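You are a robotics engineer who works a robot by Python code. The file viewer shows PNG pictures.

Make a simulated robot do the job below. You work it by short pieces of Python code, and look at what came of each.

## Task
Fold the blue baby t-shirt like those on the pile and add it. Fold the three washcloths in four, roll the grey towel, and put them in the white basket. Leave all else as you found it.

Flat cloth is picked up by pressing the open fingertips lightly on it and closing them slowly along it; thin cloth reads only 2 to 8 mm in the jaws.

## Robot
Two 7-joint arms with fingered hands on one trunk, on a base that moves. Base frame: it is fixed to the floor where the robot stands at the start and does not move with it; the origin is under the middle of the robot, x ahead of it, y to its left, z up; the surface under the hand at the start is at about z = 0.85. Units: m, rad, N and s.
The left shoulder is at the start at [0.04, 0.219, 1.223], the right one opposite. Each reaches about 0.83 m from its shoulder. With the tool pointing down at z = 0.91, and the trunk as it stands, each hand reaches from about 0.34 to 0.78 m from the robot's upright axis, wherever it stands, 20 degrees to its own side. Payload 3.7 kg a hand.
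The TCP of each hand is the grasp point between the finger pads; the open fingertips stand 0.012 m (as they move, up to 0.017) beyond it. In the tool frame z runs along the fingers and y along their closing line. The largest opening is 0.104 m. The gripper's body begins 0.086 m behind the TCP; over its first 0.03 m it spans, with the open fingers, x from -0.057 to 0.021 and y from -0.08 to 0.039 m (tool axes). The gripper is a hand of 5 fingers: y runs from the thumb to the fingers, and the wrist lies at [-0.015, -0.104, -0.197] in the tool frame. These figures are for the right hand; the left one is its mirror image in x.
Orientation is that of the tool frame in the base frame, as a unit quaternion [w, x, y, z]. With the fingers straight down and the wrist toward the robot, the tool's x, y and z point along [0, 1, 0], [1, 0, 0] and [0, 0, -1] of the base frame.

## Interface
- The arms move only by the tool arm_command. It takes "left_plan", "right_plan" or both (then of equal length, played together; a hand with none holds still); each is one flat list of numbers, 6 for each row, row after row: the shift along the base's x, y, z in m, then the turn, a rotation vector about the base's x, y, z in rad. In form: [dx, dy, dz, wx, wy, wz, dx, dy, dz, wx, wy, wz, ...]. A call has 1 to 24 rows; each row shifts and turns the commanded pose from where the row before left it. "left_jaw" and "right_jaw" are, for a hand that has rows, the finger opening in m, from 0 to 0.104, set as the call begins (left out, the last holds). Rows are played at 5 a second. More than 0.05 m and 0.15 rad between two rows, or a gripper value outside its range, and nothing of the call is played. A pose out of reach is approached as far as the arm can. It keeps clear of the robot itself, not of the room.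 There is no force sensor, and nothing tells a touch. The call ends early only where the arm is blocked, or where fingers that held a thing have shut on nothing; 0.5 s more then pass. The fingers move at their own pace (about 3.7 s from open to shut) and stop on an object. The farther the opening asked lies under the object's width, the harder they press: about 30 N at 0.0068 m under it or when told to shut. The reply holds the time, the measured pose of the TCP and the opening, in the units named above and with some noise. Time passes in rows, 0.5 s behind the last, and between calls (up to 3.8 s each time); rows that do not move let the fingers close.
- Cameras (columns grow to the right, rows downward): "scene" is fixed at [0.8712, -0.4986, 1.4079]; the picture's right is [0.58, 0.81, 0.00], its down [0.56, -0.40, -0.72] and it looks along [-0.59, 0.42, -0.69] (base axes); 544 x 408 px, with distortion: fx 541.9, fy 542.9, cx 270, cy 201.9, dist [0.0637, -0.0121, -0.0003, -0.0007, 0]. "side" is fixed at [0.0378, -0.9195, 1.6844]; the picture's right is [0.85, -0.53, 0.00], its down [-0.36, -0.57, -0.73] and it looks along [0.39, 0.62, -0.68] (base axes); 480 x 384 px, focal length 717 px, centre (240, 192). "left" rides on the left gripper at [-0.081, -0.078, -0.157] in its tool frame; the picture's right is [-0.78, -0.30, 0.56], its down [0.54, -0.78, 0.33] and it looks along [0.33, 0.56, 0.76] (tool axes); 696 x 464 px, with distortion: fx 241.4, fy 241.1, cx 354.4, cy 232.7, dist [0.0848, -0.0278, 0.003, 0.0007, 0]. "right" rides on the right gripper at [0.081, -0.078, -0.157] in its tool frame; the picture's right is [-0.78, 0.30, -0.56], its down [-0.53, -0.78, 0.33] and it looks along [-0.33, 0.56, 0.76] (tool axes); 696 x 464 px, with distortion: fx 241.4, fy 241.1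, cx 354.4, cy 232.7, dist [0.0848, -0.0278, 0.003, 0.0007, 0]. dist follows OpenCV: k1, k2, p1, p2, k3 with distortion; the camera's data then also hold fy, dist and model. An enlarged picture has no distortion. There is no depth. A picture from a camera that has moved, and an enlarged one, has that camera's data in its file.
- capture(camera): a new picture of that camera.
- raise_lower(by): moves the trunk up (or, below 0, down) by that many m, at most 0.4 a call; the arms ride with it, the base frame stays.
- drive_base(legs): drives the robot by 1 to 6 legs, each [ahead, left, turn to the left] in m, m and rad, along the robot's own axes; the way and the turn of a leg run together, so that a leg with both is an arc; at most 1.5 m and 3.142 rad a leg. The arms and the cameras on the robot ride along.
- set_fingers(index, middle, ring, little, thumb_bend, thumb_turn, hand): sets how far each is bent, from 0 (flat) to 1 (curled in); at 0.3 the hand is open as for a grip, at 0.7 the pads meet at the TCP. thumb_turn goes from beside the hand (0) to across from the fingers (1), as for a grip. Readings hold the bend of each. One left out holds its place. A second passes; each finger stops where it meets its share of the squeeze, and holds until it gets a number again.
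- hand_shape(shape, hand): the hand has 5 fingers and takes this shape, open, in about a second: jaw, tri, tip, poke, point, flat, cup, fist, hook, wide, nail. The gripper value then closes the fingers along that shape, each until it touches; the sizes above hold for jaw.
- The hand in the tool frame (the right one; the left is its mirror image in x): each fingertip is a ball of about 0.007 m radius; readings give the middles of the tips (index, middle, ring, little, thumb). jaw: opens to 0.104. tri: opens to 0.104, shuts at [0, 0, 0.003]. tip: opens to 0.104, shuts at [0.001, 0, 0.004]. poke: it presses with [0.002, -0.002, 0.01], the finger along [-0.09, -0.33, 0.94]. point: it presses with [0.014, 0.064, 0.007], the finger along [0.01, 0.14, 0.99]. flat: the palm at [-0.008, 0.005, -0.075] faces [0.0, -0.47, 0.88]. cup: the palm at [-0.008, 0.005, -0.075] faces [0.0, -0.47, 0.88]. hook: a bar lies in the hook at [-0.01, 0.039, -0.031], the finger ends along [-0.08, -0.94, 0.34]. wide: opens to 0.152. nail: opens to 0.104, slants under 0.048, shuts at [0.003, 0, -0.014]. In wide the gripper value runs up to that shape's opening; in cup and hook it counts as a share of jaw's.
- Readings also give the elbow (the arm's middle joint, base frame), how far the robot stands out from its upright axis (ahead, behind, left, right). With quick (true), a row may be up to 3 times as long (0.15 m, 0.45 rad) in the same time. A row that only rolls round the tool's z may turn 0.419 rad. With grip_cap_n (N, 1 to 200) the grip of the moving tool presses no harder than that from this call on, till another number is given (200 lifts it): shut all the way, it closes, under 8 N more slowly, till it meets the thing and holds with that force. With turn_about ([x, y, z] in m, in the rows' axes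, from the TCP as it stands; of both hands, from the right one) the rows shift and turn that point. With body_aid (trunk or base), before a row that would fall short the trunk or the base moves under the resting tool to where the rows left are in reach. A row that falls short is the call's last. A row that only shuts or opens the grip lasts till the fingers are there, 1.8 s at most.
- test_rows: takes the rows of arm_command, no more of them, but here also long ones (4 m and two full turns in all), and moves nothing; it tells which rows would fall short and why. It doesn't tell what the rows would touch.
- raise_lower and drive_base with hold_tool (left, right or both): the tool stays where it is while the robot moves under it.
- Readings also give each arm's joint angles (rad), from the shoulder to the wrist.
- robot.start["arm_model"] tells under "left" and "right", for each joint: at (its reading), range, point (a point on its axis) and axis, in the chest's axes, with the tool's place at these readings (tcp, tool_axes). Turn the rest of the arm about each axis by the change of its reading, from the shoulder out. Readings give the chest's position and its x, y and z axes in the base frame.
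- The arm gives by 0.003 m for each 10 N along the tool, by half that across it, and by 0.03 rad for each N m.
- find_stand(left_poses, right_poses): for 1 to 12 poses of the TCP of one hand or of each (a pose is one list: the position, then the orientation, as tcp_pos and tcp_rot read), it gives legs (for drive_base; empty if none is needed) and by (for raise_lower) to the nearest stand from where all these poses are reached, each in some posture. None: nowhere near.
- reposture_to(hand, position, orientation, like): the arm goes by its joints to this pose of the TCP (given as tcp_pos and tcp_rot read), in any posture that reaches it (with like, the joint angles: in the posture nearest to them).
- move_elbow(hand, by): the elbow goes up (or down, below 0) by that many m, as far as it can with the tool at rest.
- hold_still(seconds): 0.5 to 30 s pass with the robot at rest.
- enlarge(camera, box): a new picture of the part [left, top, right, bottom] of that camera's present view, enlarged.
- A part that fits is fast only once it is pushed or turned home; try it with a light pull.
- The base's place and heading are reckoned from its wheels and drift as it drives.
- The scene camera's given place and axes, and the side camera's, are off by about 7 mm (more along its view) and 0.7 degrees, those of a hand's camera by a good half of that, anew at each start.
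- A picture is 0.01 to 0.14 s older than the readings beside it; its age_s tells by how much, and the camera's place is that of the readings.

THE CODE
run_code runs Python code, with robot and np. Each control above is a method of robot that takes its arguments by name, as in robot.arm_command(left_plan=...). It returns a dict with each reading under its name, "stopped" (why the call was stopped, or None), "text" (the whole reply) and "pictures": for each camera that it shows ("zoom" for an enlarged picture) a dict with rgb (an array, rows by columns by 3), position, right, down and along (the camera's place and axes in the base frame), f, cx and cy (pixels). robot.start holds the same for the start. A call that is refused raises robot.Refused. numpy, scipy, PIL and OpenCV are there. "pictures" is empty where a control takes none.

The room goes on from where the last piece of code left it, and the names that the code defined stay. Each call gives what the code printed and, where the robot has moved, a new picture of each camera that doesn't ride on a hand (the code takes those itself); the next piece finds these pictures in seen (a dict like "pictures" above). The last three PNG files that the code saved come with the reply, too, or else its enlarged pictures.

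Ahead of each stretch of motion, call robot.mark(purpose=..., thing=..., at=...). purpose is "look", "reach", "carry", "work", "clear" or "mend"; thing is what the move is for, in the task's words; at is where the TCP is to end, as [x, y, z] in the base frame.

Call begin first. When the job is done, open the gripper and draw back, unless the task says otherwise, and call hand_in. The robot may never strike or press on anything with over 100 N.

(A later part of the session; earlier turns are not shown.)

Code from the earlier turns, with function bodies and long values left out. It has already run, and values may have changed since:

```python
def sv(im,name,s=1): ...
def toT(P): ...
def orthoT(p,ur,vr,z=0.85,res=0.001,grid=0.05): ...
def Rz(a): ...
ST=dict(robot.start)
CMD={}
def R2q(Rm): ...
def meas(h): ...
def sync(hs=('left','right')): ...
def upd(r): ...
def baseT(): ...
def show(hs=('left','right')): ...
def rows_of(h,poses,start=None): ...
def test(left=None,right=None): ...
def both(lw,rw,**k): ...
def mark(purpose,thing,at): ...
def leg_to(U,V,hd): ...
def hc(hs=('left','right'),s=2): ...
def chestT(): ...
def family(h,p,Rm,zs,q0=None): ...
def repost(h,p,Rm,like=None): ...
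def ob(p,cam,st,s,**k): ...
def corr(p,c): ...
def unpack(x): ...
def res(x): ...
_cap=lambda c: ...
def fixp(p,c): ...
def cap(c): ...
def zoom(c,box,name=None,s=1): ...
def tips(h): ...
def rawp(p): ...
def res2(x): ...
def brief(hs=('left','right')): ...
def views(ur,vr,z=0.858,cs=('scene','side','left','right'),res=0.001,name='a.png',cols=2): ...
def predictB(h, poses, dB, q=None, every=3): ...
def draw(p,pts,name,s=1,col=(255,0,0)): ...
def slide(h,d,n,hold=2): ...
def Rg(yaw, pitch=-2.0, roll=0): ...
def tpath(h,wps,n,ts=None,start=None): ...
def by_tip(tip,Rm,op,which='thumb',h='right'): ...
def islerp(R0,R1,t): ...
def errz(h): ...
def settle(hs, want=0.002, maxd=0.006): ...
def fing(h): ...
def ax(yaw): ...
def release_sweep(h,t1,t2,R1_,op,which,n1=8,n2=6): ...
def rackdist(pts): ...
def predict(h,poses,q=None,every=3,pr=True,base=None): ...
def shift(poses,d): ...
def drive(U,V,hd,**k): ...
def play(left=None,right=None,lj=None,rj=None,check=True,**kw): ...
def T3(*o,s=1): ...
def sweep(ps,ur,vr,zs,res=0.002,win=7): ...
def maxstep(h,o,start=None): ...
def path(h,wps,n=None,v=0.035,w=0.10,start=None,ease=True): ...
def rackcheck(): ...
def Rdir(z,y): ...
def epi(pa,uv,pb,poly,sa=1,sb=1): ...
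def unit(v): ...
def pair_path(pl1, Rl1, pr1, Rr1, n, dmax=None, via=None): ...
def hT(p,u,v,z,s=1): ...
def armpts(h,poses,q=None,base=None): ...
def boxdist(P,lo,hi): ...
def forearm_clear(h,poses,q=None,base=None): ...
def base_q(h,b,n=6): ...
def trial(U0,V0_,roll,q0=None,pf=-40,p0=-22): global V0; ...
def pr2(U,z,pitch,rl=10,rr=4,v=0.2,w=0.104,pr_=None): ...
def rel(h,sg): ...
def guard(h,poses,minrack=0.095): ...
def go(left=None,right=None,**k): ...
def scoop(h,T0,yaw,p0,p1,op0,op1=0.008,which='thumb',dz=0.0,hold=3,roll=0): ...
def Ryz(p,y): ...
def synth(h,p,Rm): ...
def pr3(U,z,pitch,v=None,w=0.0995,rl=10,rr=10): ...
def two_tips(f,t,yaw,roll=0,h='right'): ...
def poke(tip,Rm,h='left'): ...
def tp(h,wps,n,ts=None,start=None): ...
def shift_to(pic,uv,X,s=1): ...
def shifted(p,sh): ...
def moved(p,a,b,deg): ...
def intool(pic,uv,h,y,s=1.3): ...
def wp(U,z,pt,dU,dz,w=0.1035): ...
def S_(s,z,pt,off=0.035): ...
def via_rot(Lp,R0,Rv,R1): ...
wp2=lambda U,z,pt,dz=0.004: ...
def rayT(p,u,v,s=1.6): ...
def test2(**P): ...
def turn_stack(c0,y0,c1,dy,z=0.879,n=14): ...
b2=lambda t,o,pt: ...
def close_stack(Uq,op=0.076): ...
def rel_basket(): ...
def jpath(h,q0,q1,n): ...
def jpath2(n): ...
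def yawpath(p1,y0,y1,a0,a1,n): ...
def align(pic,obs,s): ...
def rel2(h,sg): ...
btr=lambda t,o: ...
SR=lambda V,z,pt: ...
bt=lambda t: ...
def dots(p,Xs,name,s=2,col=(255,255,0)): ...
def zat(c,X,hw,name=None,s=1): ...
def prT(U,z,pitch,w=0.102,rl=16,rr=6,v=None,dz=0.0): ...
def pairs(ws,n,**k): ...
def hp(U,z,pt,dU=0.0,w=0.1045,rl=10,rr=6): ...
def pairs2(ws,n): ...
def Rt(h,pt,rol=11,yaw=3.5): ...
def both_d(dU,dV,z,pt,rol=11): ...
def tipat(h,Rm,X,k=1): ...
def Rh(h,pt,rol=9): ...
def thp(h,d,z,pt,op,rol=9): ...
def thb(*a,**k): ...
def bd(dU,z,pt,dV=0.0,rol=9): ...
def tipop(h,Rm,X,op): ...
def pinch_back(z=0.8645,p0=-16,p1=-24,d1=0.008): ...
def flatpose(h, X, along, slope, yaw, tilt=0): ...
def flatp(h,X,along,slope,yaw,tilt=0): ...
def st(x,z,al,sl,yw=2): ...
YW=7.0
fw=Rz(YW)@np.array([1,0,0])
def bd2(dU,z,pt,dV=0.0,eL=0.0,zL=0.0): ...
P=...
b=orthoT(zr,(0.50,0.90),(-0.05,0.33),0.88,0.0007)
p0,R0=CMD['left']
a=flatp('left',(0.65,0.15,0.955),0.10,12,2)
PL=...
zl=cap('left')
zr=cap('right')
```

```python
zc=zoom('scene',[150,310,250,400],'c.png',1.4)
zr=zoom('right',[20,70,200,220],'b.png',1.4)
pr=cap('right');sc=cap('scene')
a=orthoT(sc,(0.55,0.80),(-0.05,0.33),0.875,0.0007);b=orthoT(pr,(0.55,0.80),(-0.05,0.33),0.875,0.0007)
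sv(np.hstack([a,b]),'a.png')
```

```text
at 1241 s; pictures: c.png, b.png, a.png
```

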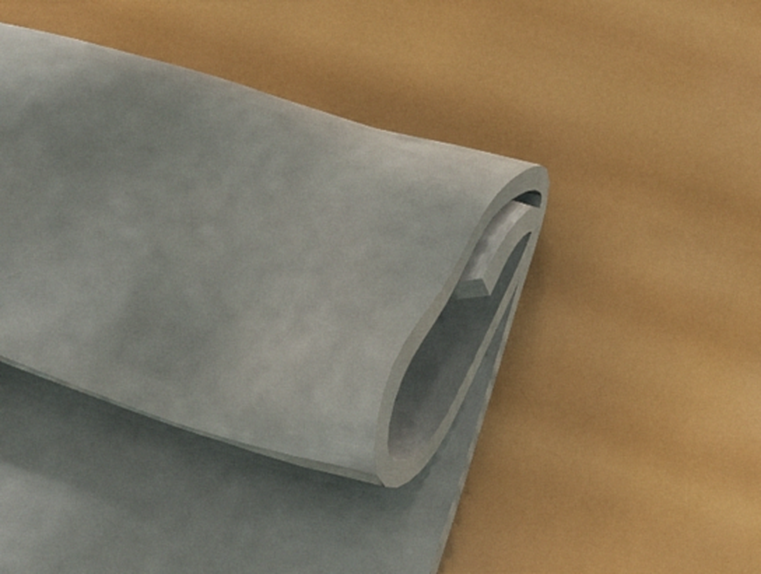

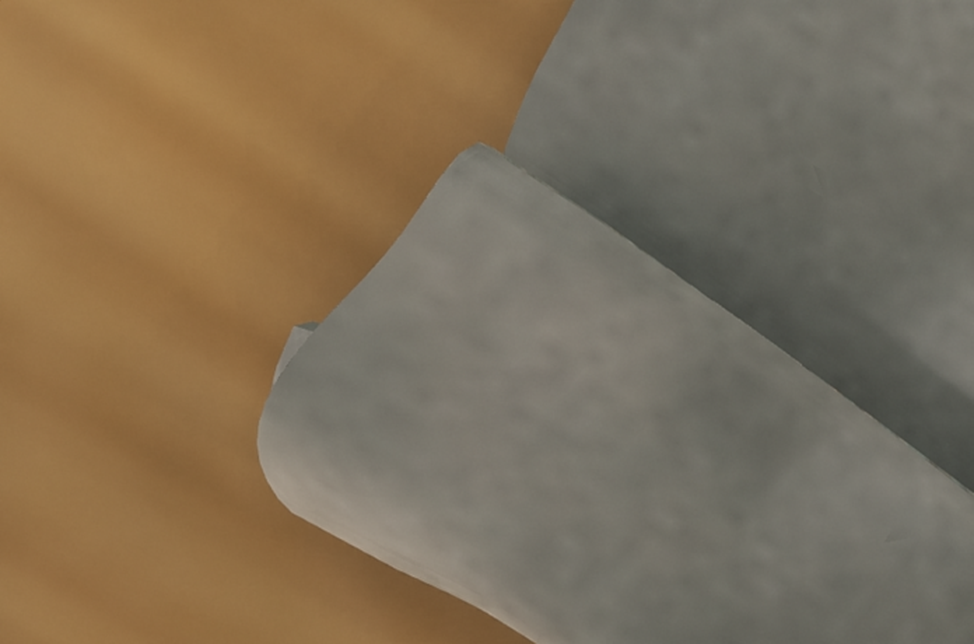

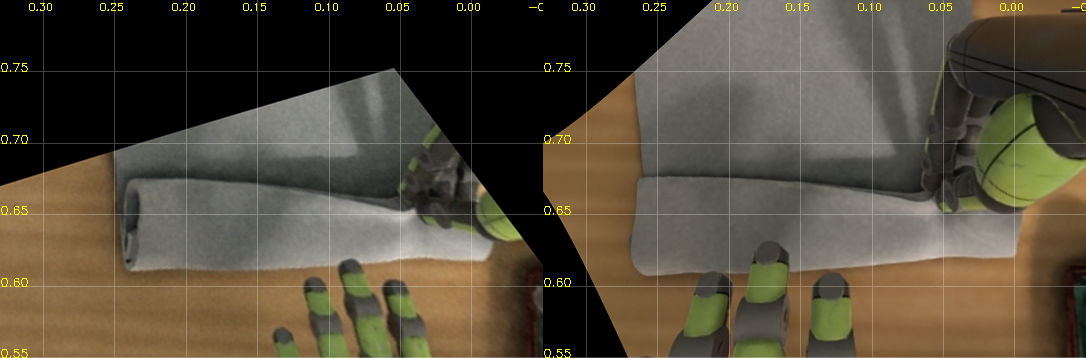

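```python
X0=np.array([0.647,0.14,0]);fw=Rz(5)@np.array([1,0,0])
P=tp('left',[st(0.002,0.91,0.102,9),st(0,0.874,0.102,5)],8)
print(test2(left=P)[:200])
go(left=P)
p0,R0=CMD['right']
mark('clear','grey towel',[0.77,-0.07,0.965])
go(right=[(p0+[0.001,0,0.001],R0)]*3,rj=0.016)
PR=tp('right',[(p0+[0.010,-0.002,0.008],Rg(YW,38,9)),(p0+[0.02,-0.02,0.04],Rg(14,24,9)),(np.array([0.735,-0.02,0.965]),Rg(34,-2,9)),(np.array([0.77,-0.07,0.965]),Rg(58,-28,6))],18)
print(test2(right=PR)[:200])
go(right=PR[:4]);go(right=PR[4:],rj=0.075)
brief()
zs=zoom('side',[240,220,420,384],'b.png',1.6)
zc=zoom('scene',[0,230,280,408],'c.png',1.6)
zr=zoom('right',[0,60,340,300],'a.png',1.4)
```

```text
every row is in reach
left rack 0.174 pile 0.188 board 0.113 end elb [0.34 0.4  1.07] q [ 0.6   0.98 -1.6   2.21 -0.49 -1.3   1.75]
right rack 0.608 pile 0.199 board 0.259 end elb [ 0.53 -0.19  1.15] q [ 1.3  -0.23 -1.43  0.63  1.38 -1.44  0.83]
every row is in reach
right rack 0.608 pile 0.200 board 0.259 end elb [ 0.53 -0.2   1.15] q [ 1.3  -0.22 -1.43  0.64  1.38 -1.43  0.83]
right rack 0.608 pile 0.182 board 0.235 end elb [ 0.48 -0.44  1.1 ] q [ 1.05  0.56 -1.2   1.41  1.73 -0.54 -0.57]
left cmd [0.572, 0.1254, 0.8256] err [-1.1 -0.8  0.3] rot [-0.1  0.1  0.2] open 0.096 tipz [0.887, 0.8854, 0.8803, 0.8875, 0.8917] [0.01, 0.0, 0.01, 0.0, 0.7, 0.0]
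right cmd [0.77, -0.07, 0.965] err [-0.8 -1.  -0.2] rot [ 0.2 -0.1 -0.1] open 0.075 tipz [0.9824, 0.981, 0.9823, 0.9945, 0.9403] [0.41, 0.41, 0.41, 0.41, 0.41, 0.99]
at 1250 s; pictures: scene, side, b.png, c.png, a.png
```

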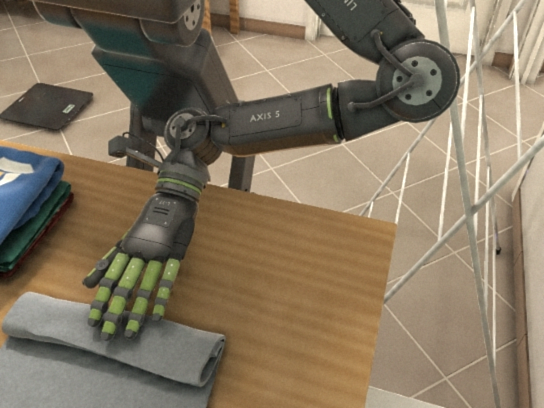

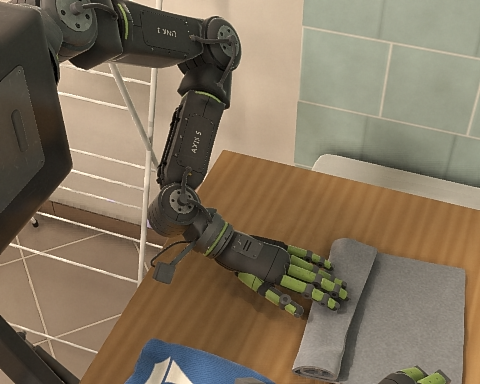

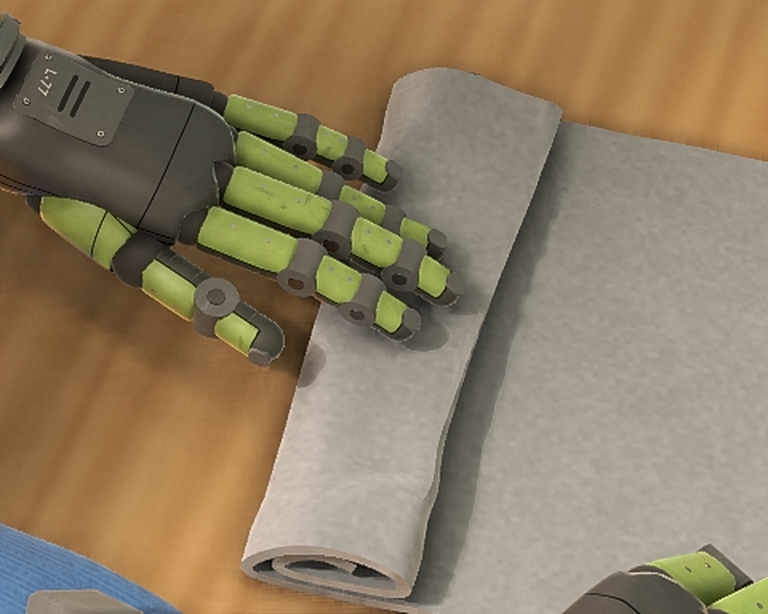

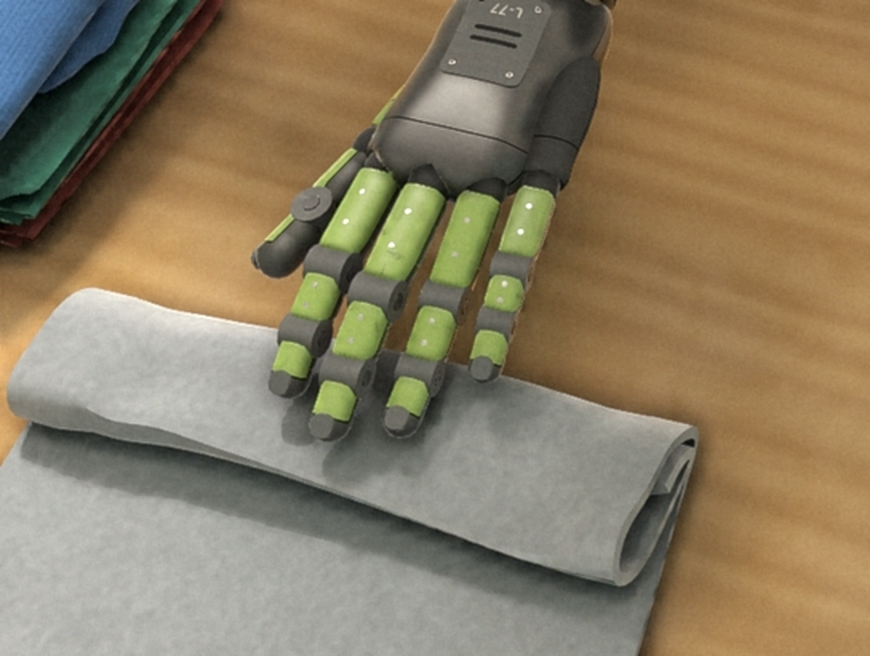

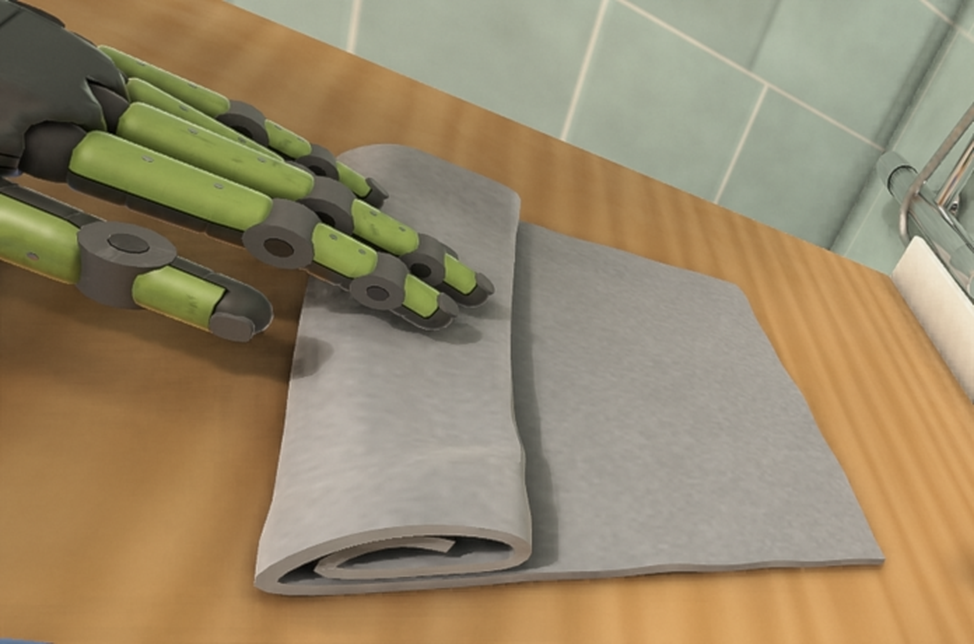

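```python
YW=4.0;fw=Rz(YW)@np.array([1,0,0])
RL1=Rg(YW,2,-12);RR1=Rg(YW,2,12);op=0.085
XL=np.array([0.692,0.226,0.873]);XR=np.array([0.692,0.054,0.873])
a=tipop('left',RL1,XL+[0,0,0.04],op);b=tipop('right',RR1,XR+[0,0,0.04],op)
p0,R0=CMD['left']
PL=tp('left',[(p0+[0.01,0.005,0.035],islerp(R0,a[1],0.15)),a],12)
PR=[CMD['right']]*4+tp('right',[(np.array([0.71,0.0,0.95]),Rg(28,-10,10)),b],13)
print(test2(left=PL+[PL[-1]]*(len(PR)-len(PL)),right=PR)[:200],len(PL),len(PR))
print(min((p+np.array(ST['left_fingertips'])@R.T)[:,2].min() for p,R in PL))
mark('reach','grey towel',[0.645,0.14,0.878])
go(left=PL,right=PR,rj=op)
upd(robot.hand_shape(shape='jaw',hand='left'))
brief();print(toT(ST['right_elbow']))
zl=cap('left');zr=cap('right')
a=orthoT(zl,(0.52,0.90),(-0.05,0.33),0.866,0.0007);b=orthoT(zr,(0.52,0.90),(-0.05,0.33),0.866,0.0007)
sv(np.hstack([a,b]),'c.png')
```

```text
every row is in reach 12 17
0.8828749120327536
left rack 0.156 pile 0.189 board 0.116 end elb [0.32 0.45 1.18] q [ 1.08  1.28 -1.4   2.05  0.87 -0.86  1.12]
right rack 0.556 pile 0.143 board 0.202 end elb [ 0.5  -0.29  1.05] q [ 0.99  0.05 -1.3   1.66  0.42 -1.51  1.42]
left cmd [0.6436, 0.2127, 0.9209] err [-0.8  0.3  0.1] rot [-0.2  0.  -0.1] open 0.0975 tipz [0.9184, 0.9126, 0.914, 0.9294, 0.9212] [0.3, 0.28, 0.28, 0.28, 0.33, 0.93]
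right cmd [0.6422, 0.0605, 0.9209] err [-0.7 -1.9 -0. ] rot [-0.2  0.   0. ] open 0.0852 tipz [0.9169, 0.9127, 0.913, 0.9239, 0.9195] [0.37, 0.37, 0.38, 0.4, 0.37, 0.99]
[ 0.513 -0.294  1.077]
at 1256 s; pictures: scene, side, c.png
```

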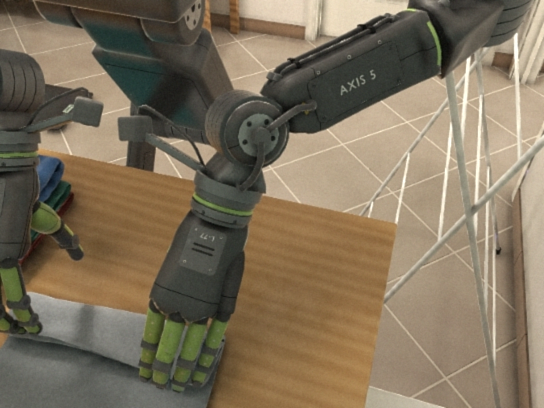

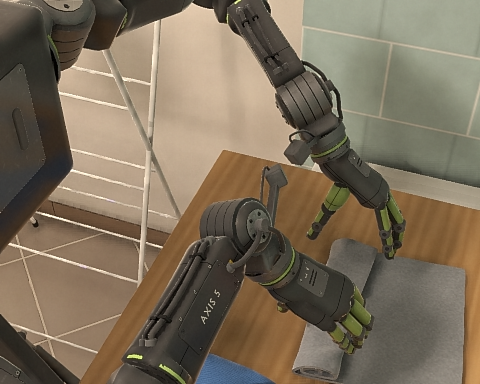

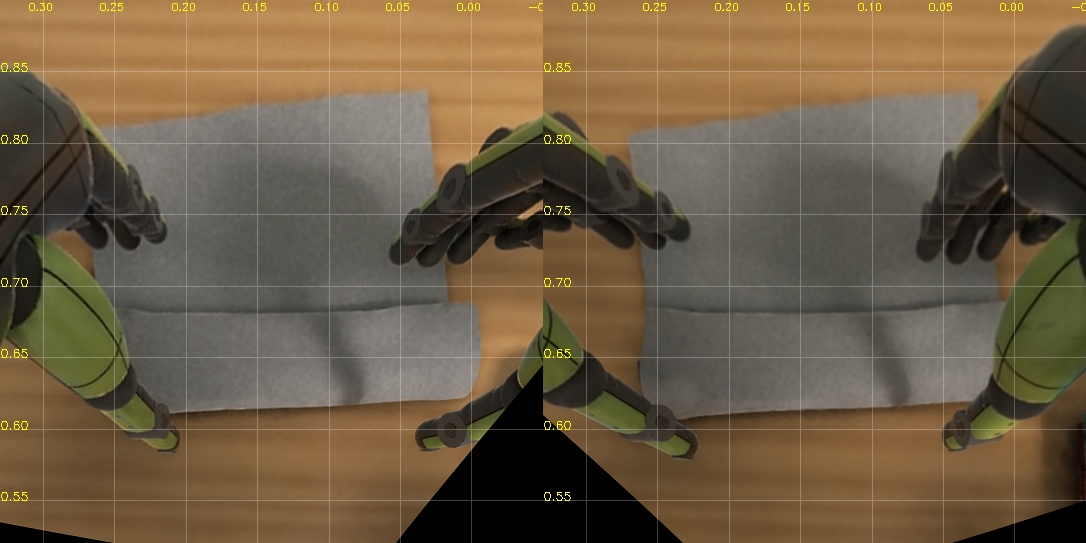

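```python
mark('work','grey towel',[0.61,0.135,0.88])
P=pairs2([(tipop('left',RL1,XL+[0.001,-0.003,0],op),tipop('right',RR1,XR+[0.001,0.003,0],op))],6)
go(lj=op,**P)
P=pairs2([(tipop('left',RL1,XL-0.048*fw+[0,-0.003,0],op),tipop('right',RR1,XR-0.038*fw+[0,0.003,0],op))],9)
go(**P)
brief()
zs=zoom('side',[240,200,400,384],'b.png',1.6)
zl=cap('left');zr=cap('right');zc=zoom('scene',[0,230,280,408],'c.png',1.6)
a=orthoT(zl,(0.52,0.90),(-0.05,0.33),0.866,0.0007);b=orthoT(zr,(0.52,0.90),(-0.05,0.33),0.866,0.0007)
sv(np.hstack([a,b]),'a.png')
```

```text
left rack 0.157 pile 0.337 board 0.221 end elb [0.33 0.44 1.16] q [ 1.    1.23 -1.42  2.    0.75 -0.8   1.18]
right rack 0.556 pile 0.137 board 0.208 end elb [ 0.5  -0.29  1.06] q [ 1.01  0.07 -1.44  1.6   0.43 -1.38  1.51]
left rack 0.145 pile 0.334 board 0.221 end elb [0.3  0.45 1.17] q [ 0.97  1.34 -1.47  2.16  0.63 -0.8   1.31]
right rack 0.536 pile 0.131 board 0.199 end elb [ 0.5  -0.29  1.05] q [ 0.98  0.09 -1.48  1.73  0.39 -1.47  1.59]
left cmd [0.5957, 0.2063, 0.8809] err [-0.7 -0.8  0.9] rot [-0.1  0.  -0.1] open 0.0867 tipz [0.8772, 0.8731, 0.8742, 0.8866, 0.8809] [0.37, 0.37, 0.37, 0.38, 0.37, 0.98]
right cmd [0.6043, 0.0608, 0.8809] err [-0.7 -1.5 -0.2] rot [-0.2 -0.1 -0.1] open 0.0852 tipz [0.8768, 0.873, 0.8729, 0.8838, 0.8792] [0.37, 0.37, 0.37, 0.4, 0.37, 0.99]
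at 1259 s; pictures: scene, side, b.png, c.png, a.png
```

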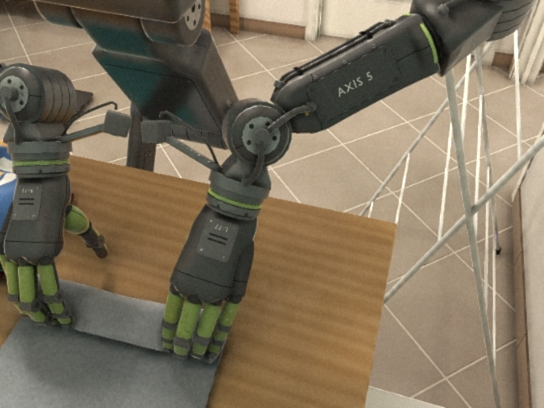

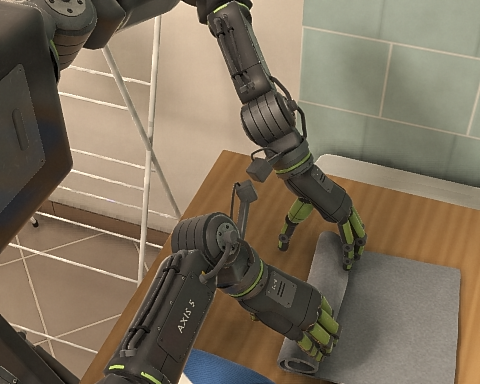

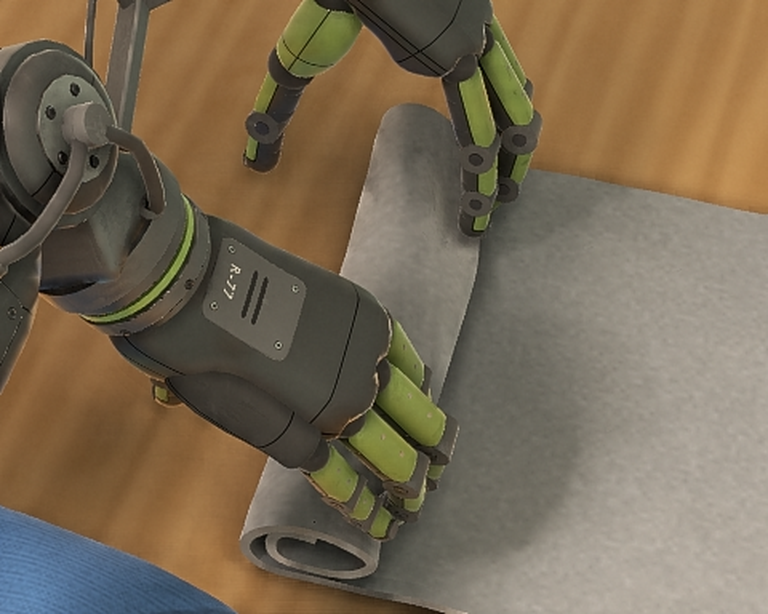

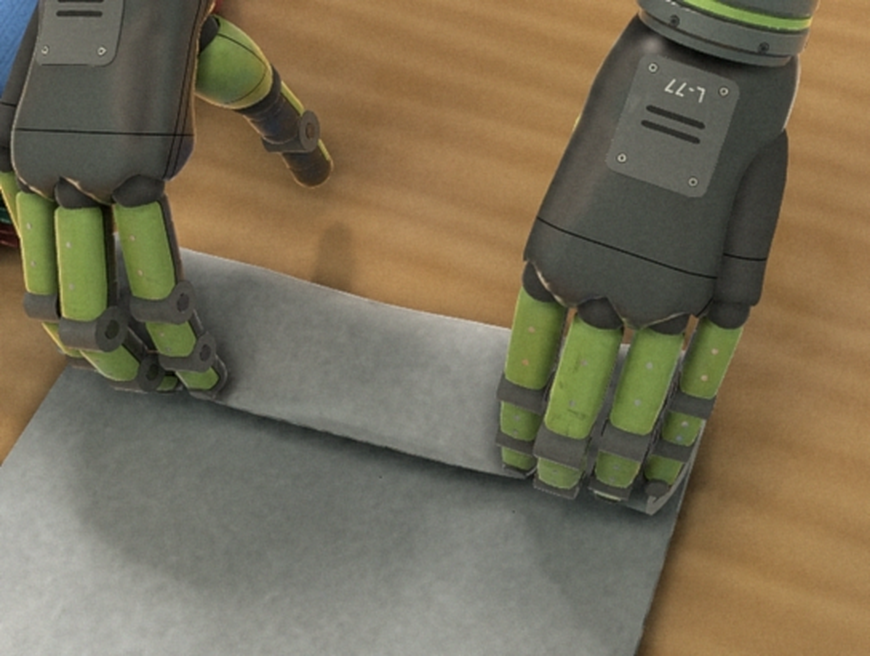

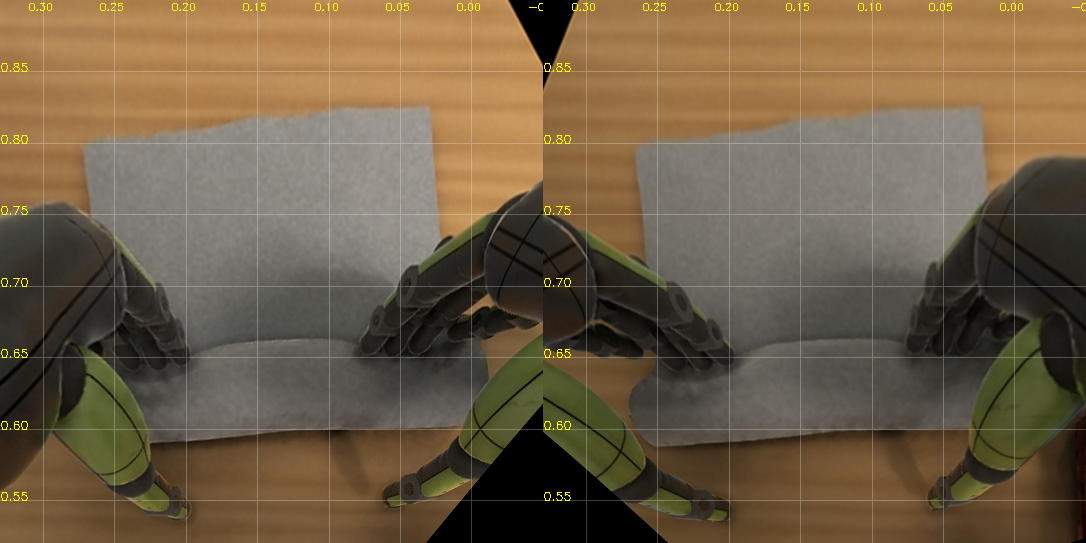

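```python
CL=np.array([0.591,0.212,0]);CR=np.array([0.600,0.046,0])
up=tuple((CMD[h][0]+np.array([0.002,0,0.024]),CMD[h][1]) for h in('left','right'))
mark('reach','grey towel',[0.615,0.13,0.878])
go(**pairs2([up],3))
go(lj=0.036,rj=0.036,**pairs2([thb(-0.022,0.895,-10,0.05),thb(-0.017,0.880,-20,0.036)],9))
brief()
zs=zoom('side',[240,200,400,384],'b.png',1.6)
zl=cap('left');zr=cap('right');zc=zoom('scene',[0,230,280,408],'c.png',1.6)
a=orthoT(zl,(0.52,0.90),(-0.05,0.33),0.864,0.0007);b=orthoT(zr,(0.52,0.90),(-0.05,0.33),0.864,0.0007)
sv(np.hstack([a,b]),'a.png')
```

```text
left rack 0.142 pile 0.337 board 0.228 end elb [0.3  0.46 1.18] q [ 1.01  1.36 -1.43  2.2   0.71 -0.84  1.26]
right rack 0.532 pile 0.136 board 0.204 end elb [ 0.51 -0.29  1.06] q [ 1.02  0.09 -1.45  1.76  0.44 -1.51  1.58]
left rack 0.131 pile 0.312 board 0.184 end elb [0.28 0.46 1.17] q [ 0.72  1.39 -1.46  2.28 -0.24 -0.82  1.83]
right rack 0.509 pile 0.110 board 0.184 end elb [ 0.5  -0.3   1.05] q [ 0.98  0.11 -1.69  1.86 -0.05 -1.58  1.75]
left cmd [0.5969, 0.2129, 0.8915] err [-0.5  0.1  0.3] rot [-0.  -0.1 -0. ] open 0.0348 tipz [0.8977, 0.895, 0.8951, 0.9062, 0.8803] [0.56, 0.56, 0.56, 0.56, 0.57, 1.0]
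right cmd [0.606, 0.0459, 0.8915] err [-1.  -1.8 -0.4] rot [-0.2 -0.1 -0.1] open 0.0354 tipz [0.8967, 0.8939, 0.8948, 0.9056, 0.8793] [0.56, 0.56, 0.56, 0.56, 0.57, 1.0]
at 1263 s; pictures: scene, side, b.png, c.png, a.png
```

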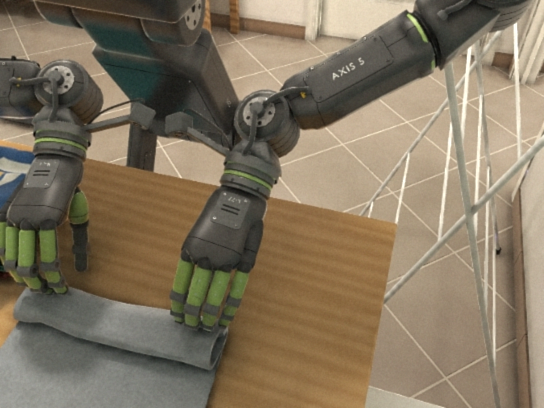

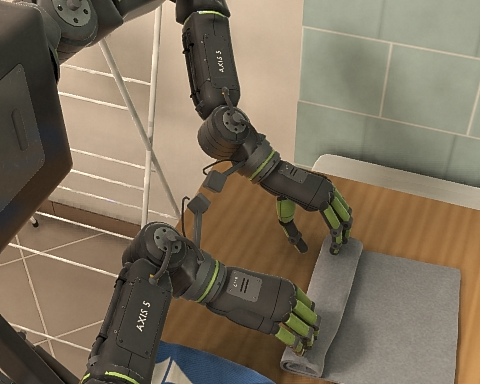

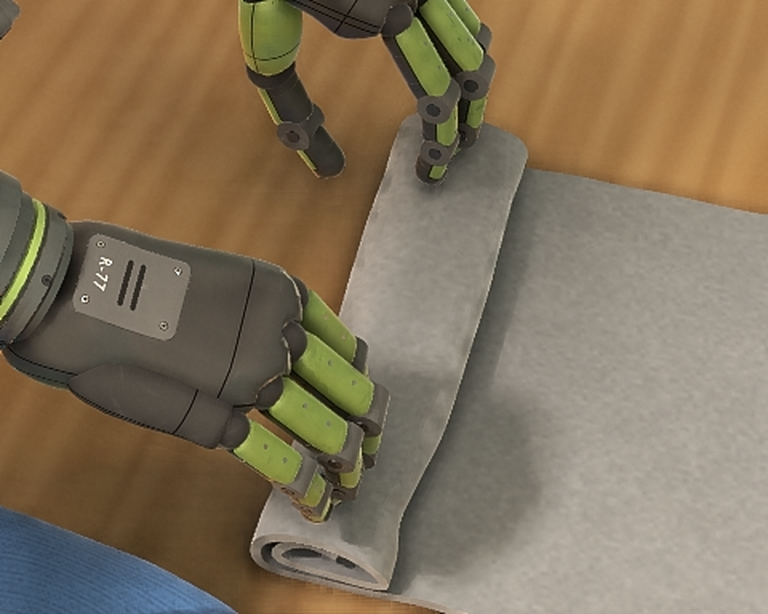

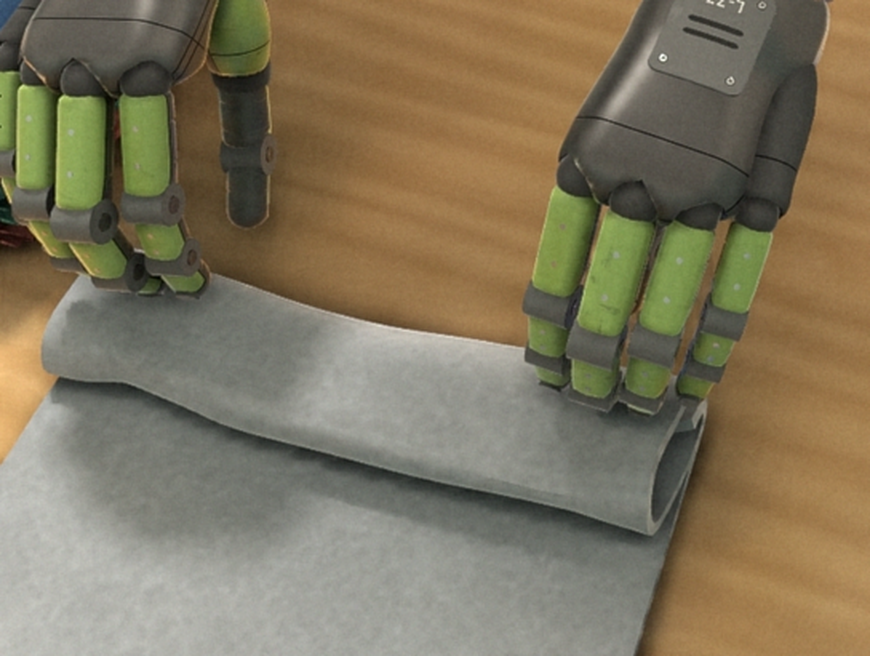

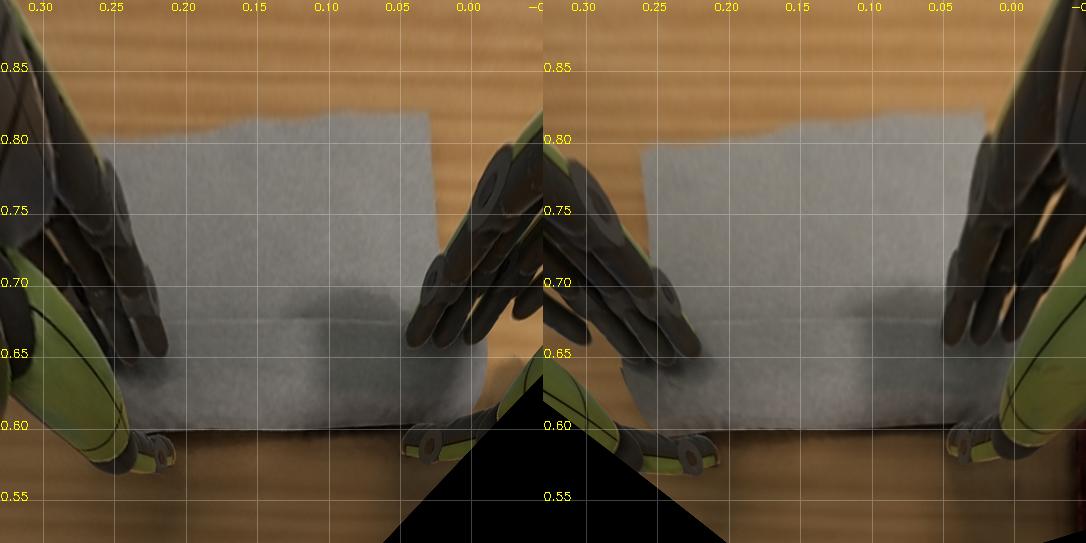

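```python
CL=np.array([0.599,0.212,0]);CR=np.array([0.603,0.046,0])
go(**pairs2([thb(-0.012,0.865,-21,0.036)],3))
ops=np.linspace(0.036,0.006,7)[1:];ds=np.linspace(-0.012,0.012,7)[1:];zz=np.linspace(0.865,0.8705,7)[1:]
W=[thb(d_,z_,-23,o_) for d_,z_,o_ in zip(ds,zz,ops)];W+=[W[-1]]*2
go(left=[w[0] for w in W],right=[w[1] for w in W],lj=0.0,rj=0.0)
brief()
pL0=CMD['left'][0].copy();pR0=CMD['right'][0].copy()
mark('work','grey towel',[0.665,0.135,0.90])
go(**pairs2([bd(-0.010,0.887,-18,0.001),bd(-0.024,0.902,-6,0.003)],6))
brief()
zs=zoom('side',[240,200,400,384],'b.png',1.6)
zl=cap('left');zr=cap('right');zc=zoom('scene',[0,230,280,408],'c.png',1.6)
```

```text
left rack 0.132 pile 0.306 board 0.166 end elb [0.28 0.45 1.16] q [ 0.69  1.35 -1.45  2.21 -0.29 -0.8   1.85]
right rack 0.511 pile 0.095 board 0.166 end elb [ 0.49 -0.3   1.04] q [ 0.96  0.11 -1.71  1.81 -0.09 -1.53  1.77]
left rack 0.136 pile 0.304 board 0.161 end elb [0.29 0.45 1.15] q [ 0.68  1.33 -1.44  2.18 -0.34 -0.8   1.88]
right rack 0.516 pile 0.090 board 0.161 end elb [ 0.49 -0.3   1.05] q [ 0.98  0.1  -1.73  1.78 -0.11 -1.52  1.79]
left cmd [0.6194, 0.2139, 0.8773] err [-0.4 -1.7  2.6] rot [ 0.  -0.1 -0. ] open 0.0 tipz [0.8779, 0.8754, 0.8759, 0.8853, 0.8721] [0.69, 0.71, 0.71, 0.72, 0.67, 1.0]
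right cmd [0.6235, 0.047, 0.8773] err [-1.2 -1.5  1.1] rot [-0.1 -0.2 -0. ] open 0.0 tipz [0.877, 0.8743, 0.8743, 0.8842, 0.8709] [0.69, 0.71, 0.71, 0.72, 0.7, 1.0]
left rack 0.134 pile 0.306 board 0.165 end elb [0.28 0.46 1.18] q [ 0.9   1.4  -1.42  2.26  0.4  -0.82  1.42]
right rack 0.517 pile 0.094 board 0.165 end elb [ 0.5  -0.3   1.06] q [ 1.02  0.12 -1.54  1.86  0.27 -1.57  1.64]
left cmd [0.5955, 0.2152, 0.902] err [-1.2 -3.5 -0.4] rot [-0.2  0.1 -0.1] open 0.0 tipz [0.8984, 0.8957, 0.8963, 0.9065, 0.8968] [0.68, 0.71, 0.72, 0.72, 0.68, 1.0]
right cmd [0.5995, 0.0423, 0.902] err [-1.5 -0.6  0.4] rot [0.3 0.  0.1] open 0.0 tipz [0.8996, 0.8972, 0.8966, 0.9076, 0.8974] [0.7, 0.71, 0.72, 0.72, 0.7, 1.0]
at 1268 s; pictures: scene, side, b.png, c.png
```

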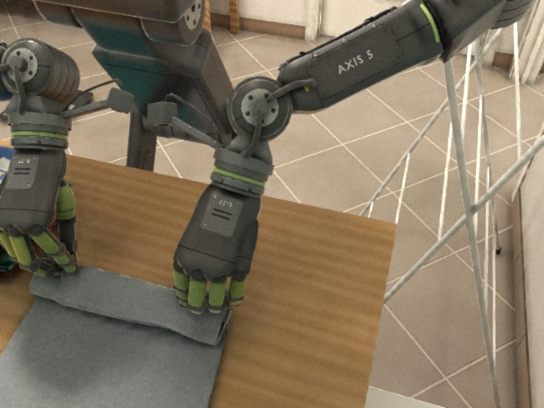

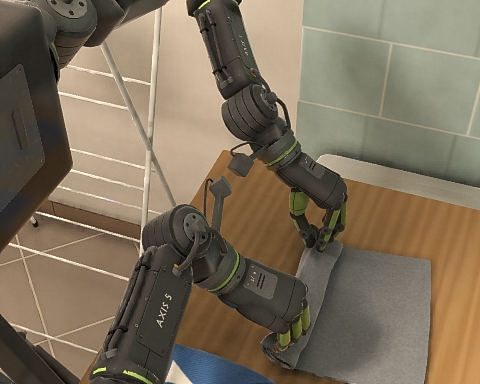

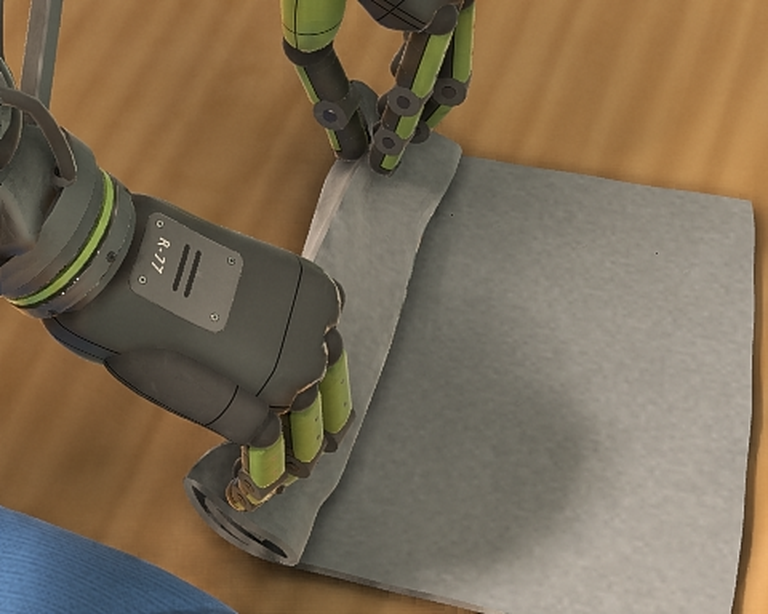

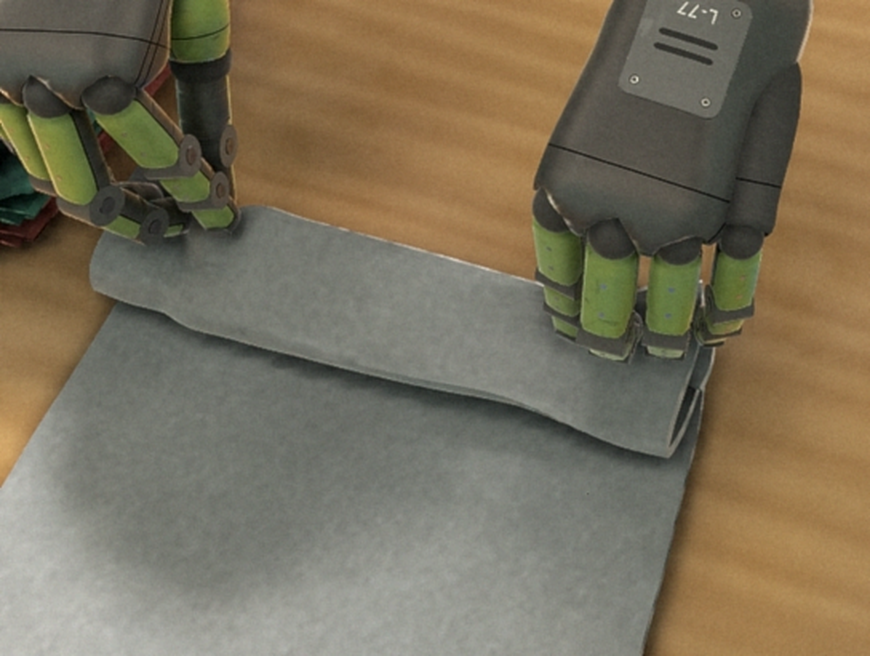

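```python
import inspect
brief()
p=zoom('side',[240,260,380,384],'a.png')
p=zat('scene',[0.68,0.13,0.87],110,'b.png')
p=cap('scene');sv(p['rgb'],'c.png',2)
```

```text
left cmd [0.5955, 0.2152, 0.902] err [-1.2 -3.5 -0.4] rot [-0.2  0.1 -0.1] open 0.0 tipz [0.8984, 0.8957, 0.8963, 0.9065, 0.8968] [0.68, 0.71, 0.72, 0.72, 0.68, 1.0]
right cmd [0.5995, 0.0423, 0.902] err [-1.5 -0.6  0.4] rot [0.3 0.  0.1] open 0.0 tipz [0.8996, 0.8972, 0.8966, 0.9076, 0.8974] [0.7, 0.71, 0.72, 0.72, 0.7, 1.0]
at 1268 s; pictures: a.png, b.png, c.png
```

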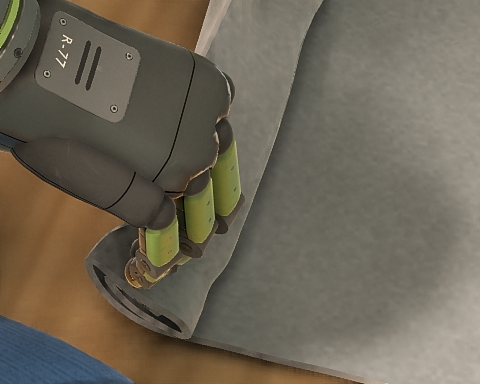

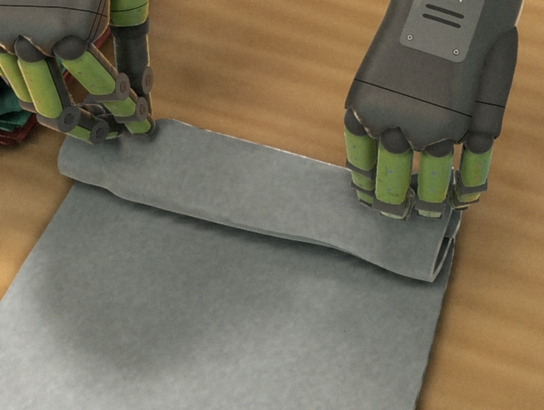

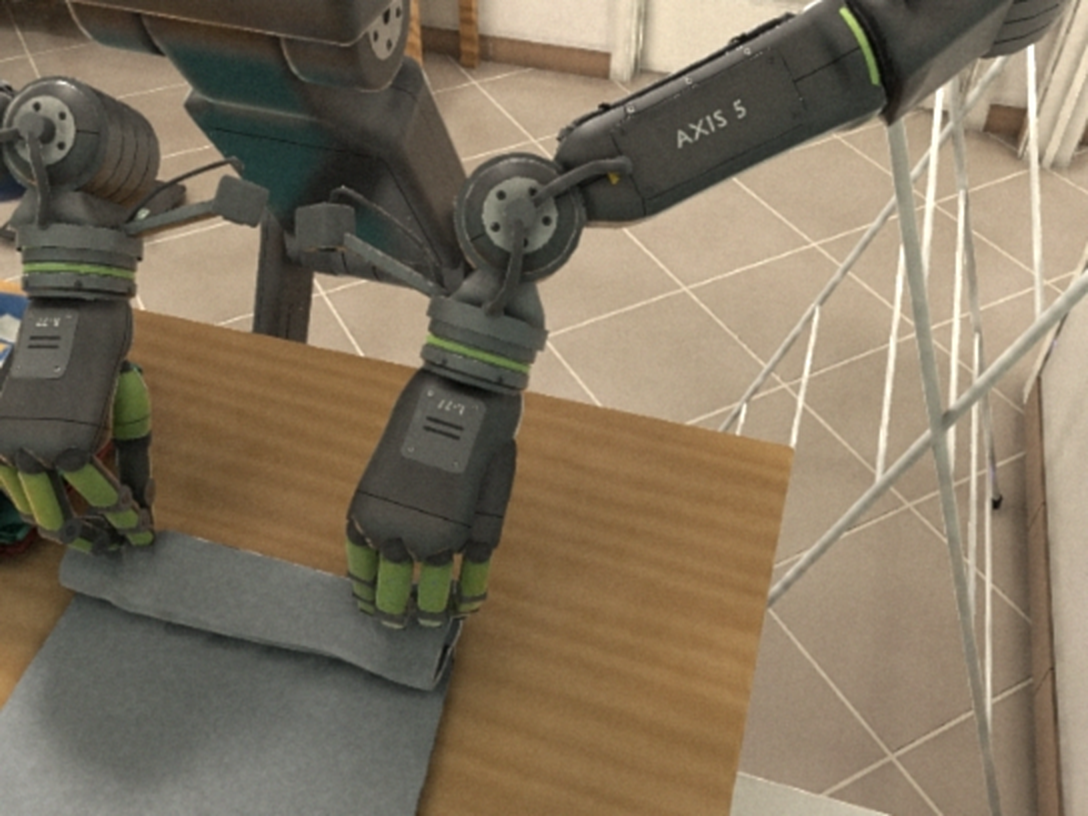

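```python
mark('work','grey towel',bd(0.046,0.906,40,.003)[0][0])
P=pairs2([bd(-0.008,0.916,10,.004),bd(0.016,0.918,27,.004),bd(0.046,0.906,40,.003)],12)
print(test2(**P))
go(**P)
brief()
p=zoom('side',[250,270,380,384],'a.png')
p=zat('scene',[0.70,0.13,0.87],120,'b.png')
```

```text
every row is in reach
left rack 0.138 pile 0.340 board 0.238 end elb [0.44 0.38 1.15] q [ 1.23  0.86 -1.37  1.34  1.5  -1.44  0.61]
right rack 0.524 pile 0.146 board 0.212 end elb [ 0.52 -0.22  1.12] q [ 1.18 -0.16 -1.16  0.83  1.09 -1.56  0.94]
left cmd [0.6653, 0.2201, 0.906] err [-0.6 -4.2 -0.1] rot [-0.6  0.1  0. ] open 0.0 tipz [0.8999, 0.9006, 0.9016, 0.9075, 0.91] [0.68, 0.71, 0.72, 0.72, 0.68, 1.0]
right cmd [0.6694, 0.0472, 0.906] err [-1.2  1.6  1.1] rot [ 0.4 -0.1  0.1] open 0.0 tipz [0.9034, 0.9009, 0.9024, 0.9094, 0.9091] [0.7, 0.71, 0.72, 0.72, 0.7, 1.0]
at 1271 s; pictures: scene, side, a.png, b.png
```

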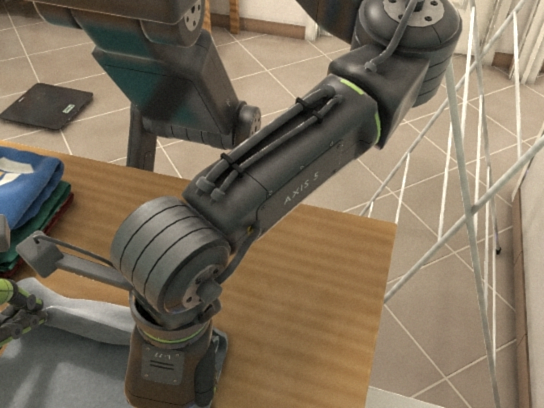

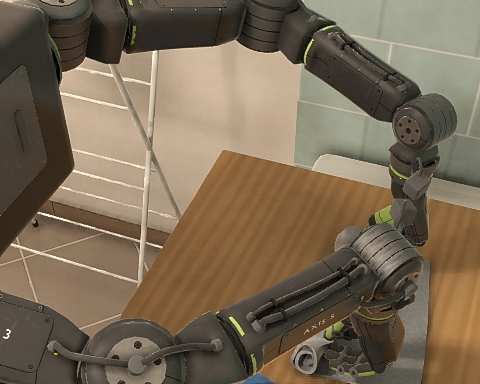

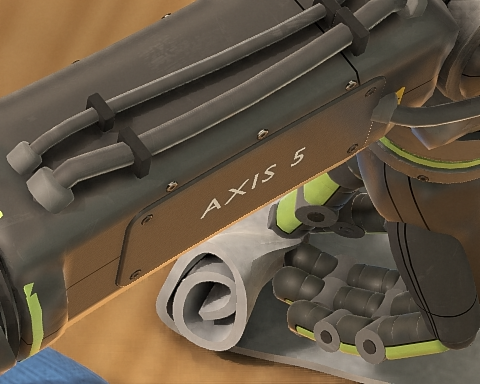

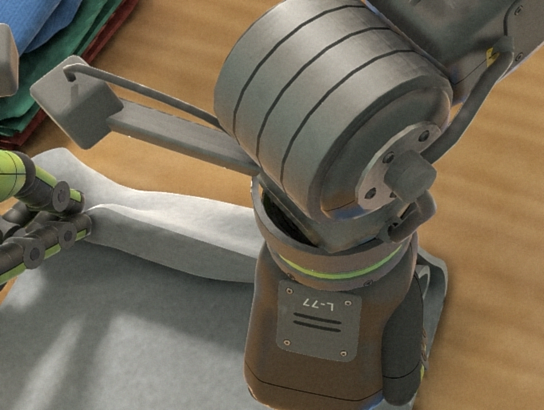

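```python
p=zoom('side',[280,325,350,384],'a.png')
for dU,z,pt in [(0.058,0.90,40),(0.066,0.897,38),(0.07,0.895,34),(0.075,0.893,30)]:
    P=pairs2([bd(dU,z,pt,.003)],3)
    print(dU,z,pt,test2(**P))
pl=cap('left');sv(pl['rgb'],'b.png');pr=cap('right');sv(pr['rgb'],'c.png')
```

```text
0.058 0.9 40 every row is in reach
0.066 0.897 38 every row is in reach
0.07 0.895 34 every row is in reach
0.075 0.893 30 every row is in reach
at 1271 s; pictures: scene, side, a.png, b.png, c.png
```

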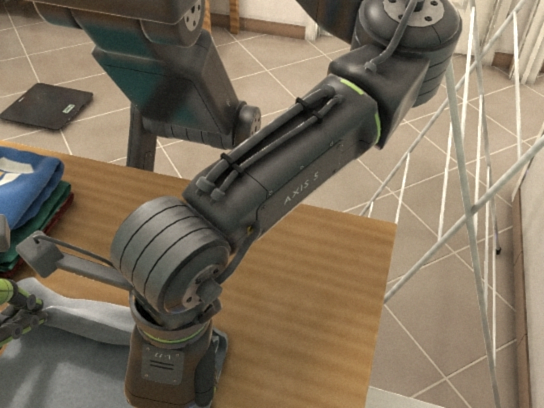

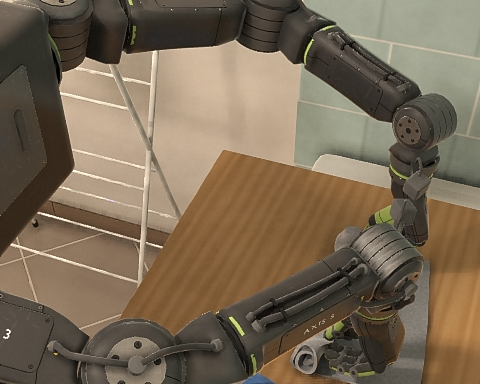

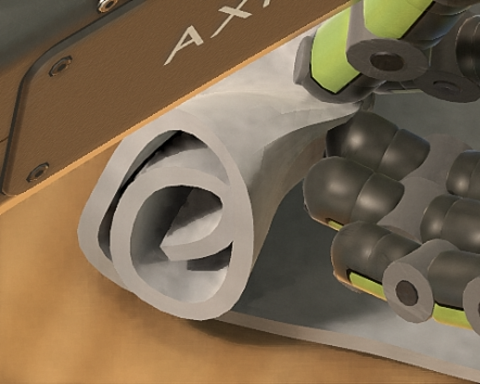

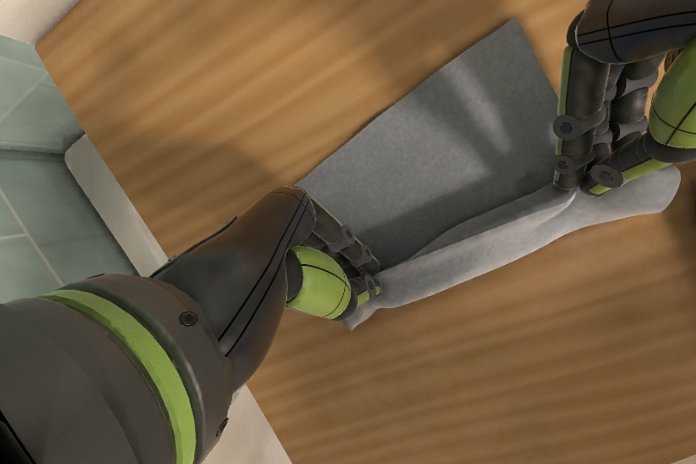

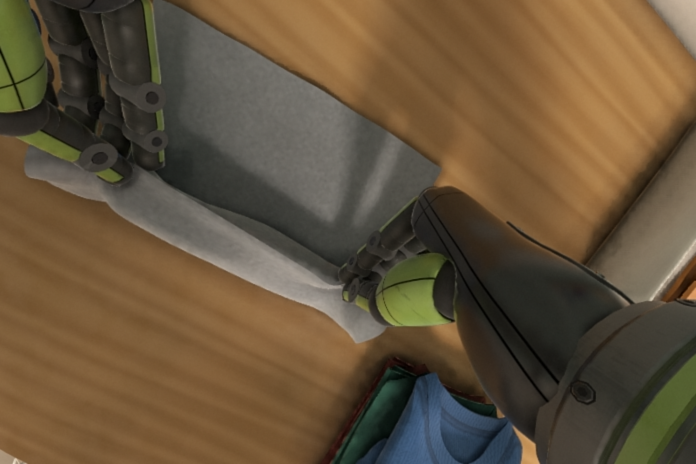

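```python
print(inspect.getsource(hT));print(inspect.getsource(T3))
for uv,z in [((175,240),0.875),((205,318),0.858),((80,230),0.872),((180,118),0.895),((235,312),0.857),((480,375),0.857)]:
    print(uv,z,np.round(hT(p,*uv,z) if hT.__code__.co_argcount==4 else hT(p,uv,z),3))
for uv in [(513,17),(293,187),(352,330),(680,175)]:
    print('L',uv,np.round(hT(pl,*uv,0.857) if hT.__code__.co_argcount==4 else hT(pl,uv,0.857),3))
for uv in [(440,165),(165,0),(358,342),(25,172)]:
    print('R',uv,np.round(hT(pr,*uv,0.857) if hT.__code__.co_argcount==4 else hT(pr,uv,0.857),3))
```

```text
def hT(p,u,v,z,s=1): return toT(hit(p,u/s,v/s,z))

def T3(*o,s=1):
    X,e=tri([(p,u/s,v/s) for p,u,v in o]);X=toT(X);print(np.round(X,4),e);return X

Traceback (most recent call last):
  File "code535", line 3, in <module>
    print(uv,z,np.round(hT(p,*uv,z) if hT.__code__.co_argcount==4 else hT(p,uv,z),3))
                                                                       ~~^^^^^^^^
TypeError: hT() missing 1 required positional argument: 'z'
at 1271 s; pictures: none, as the robot has not moved
```

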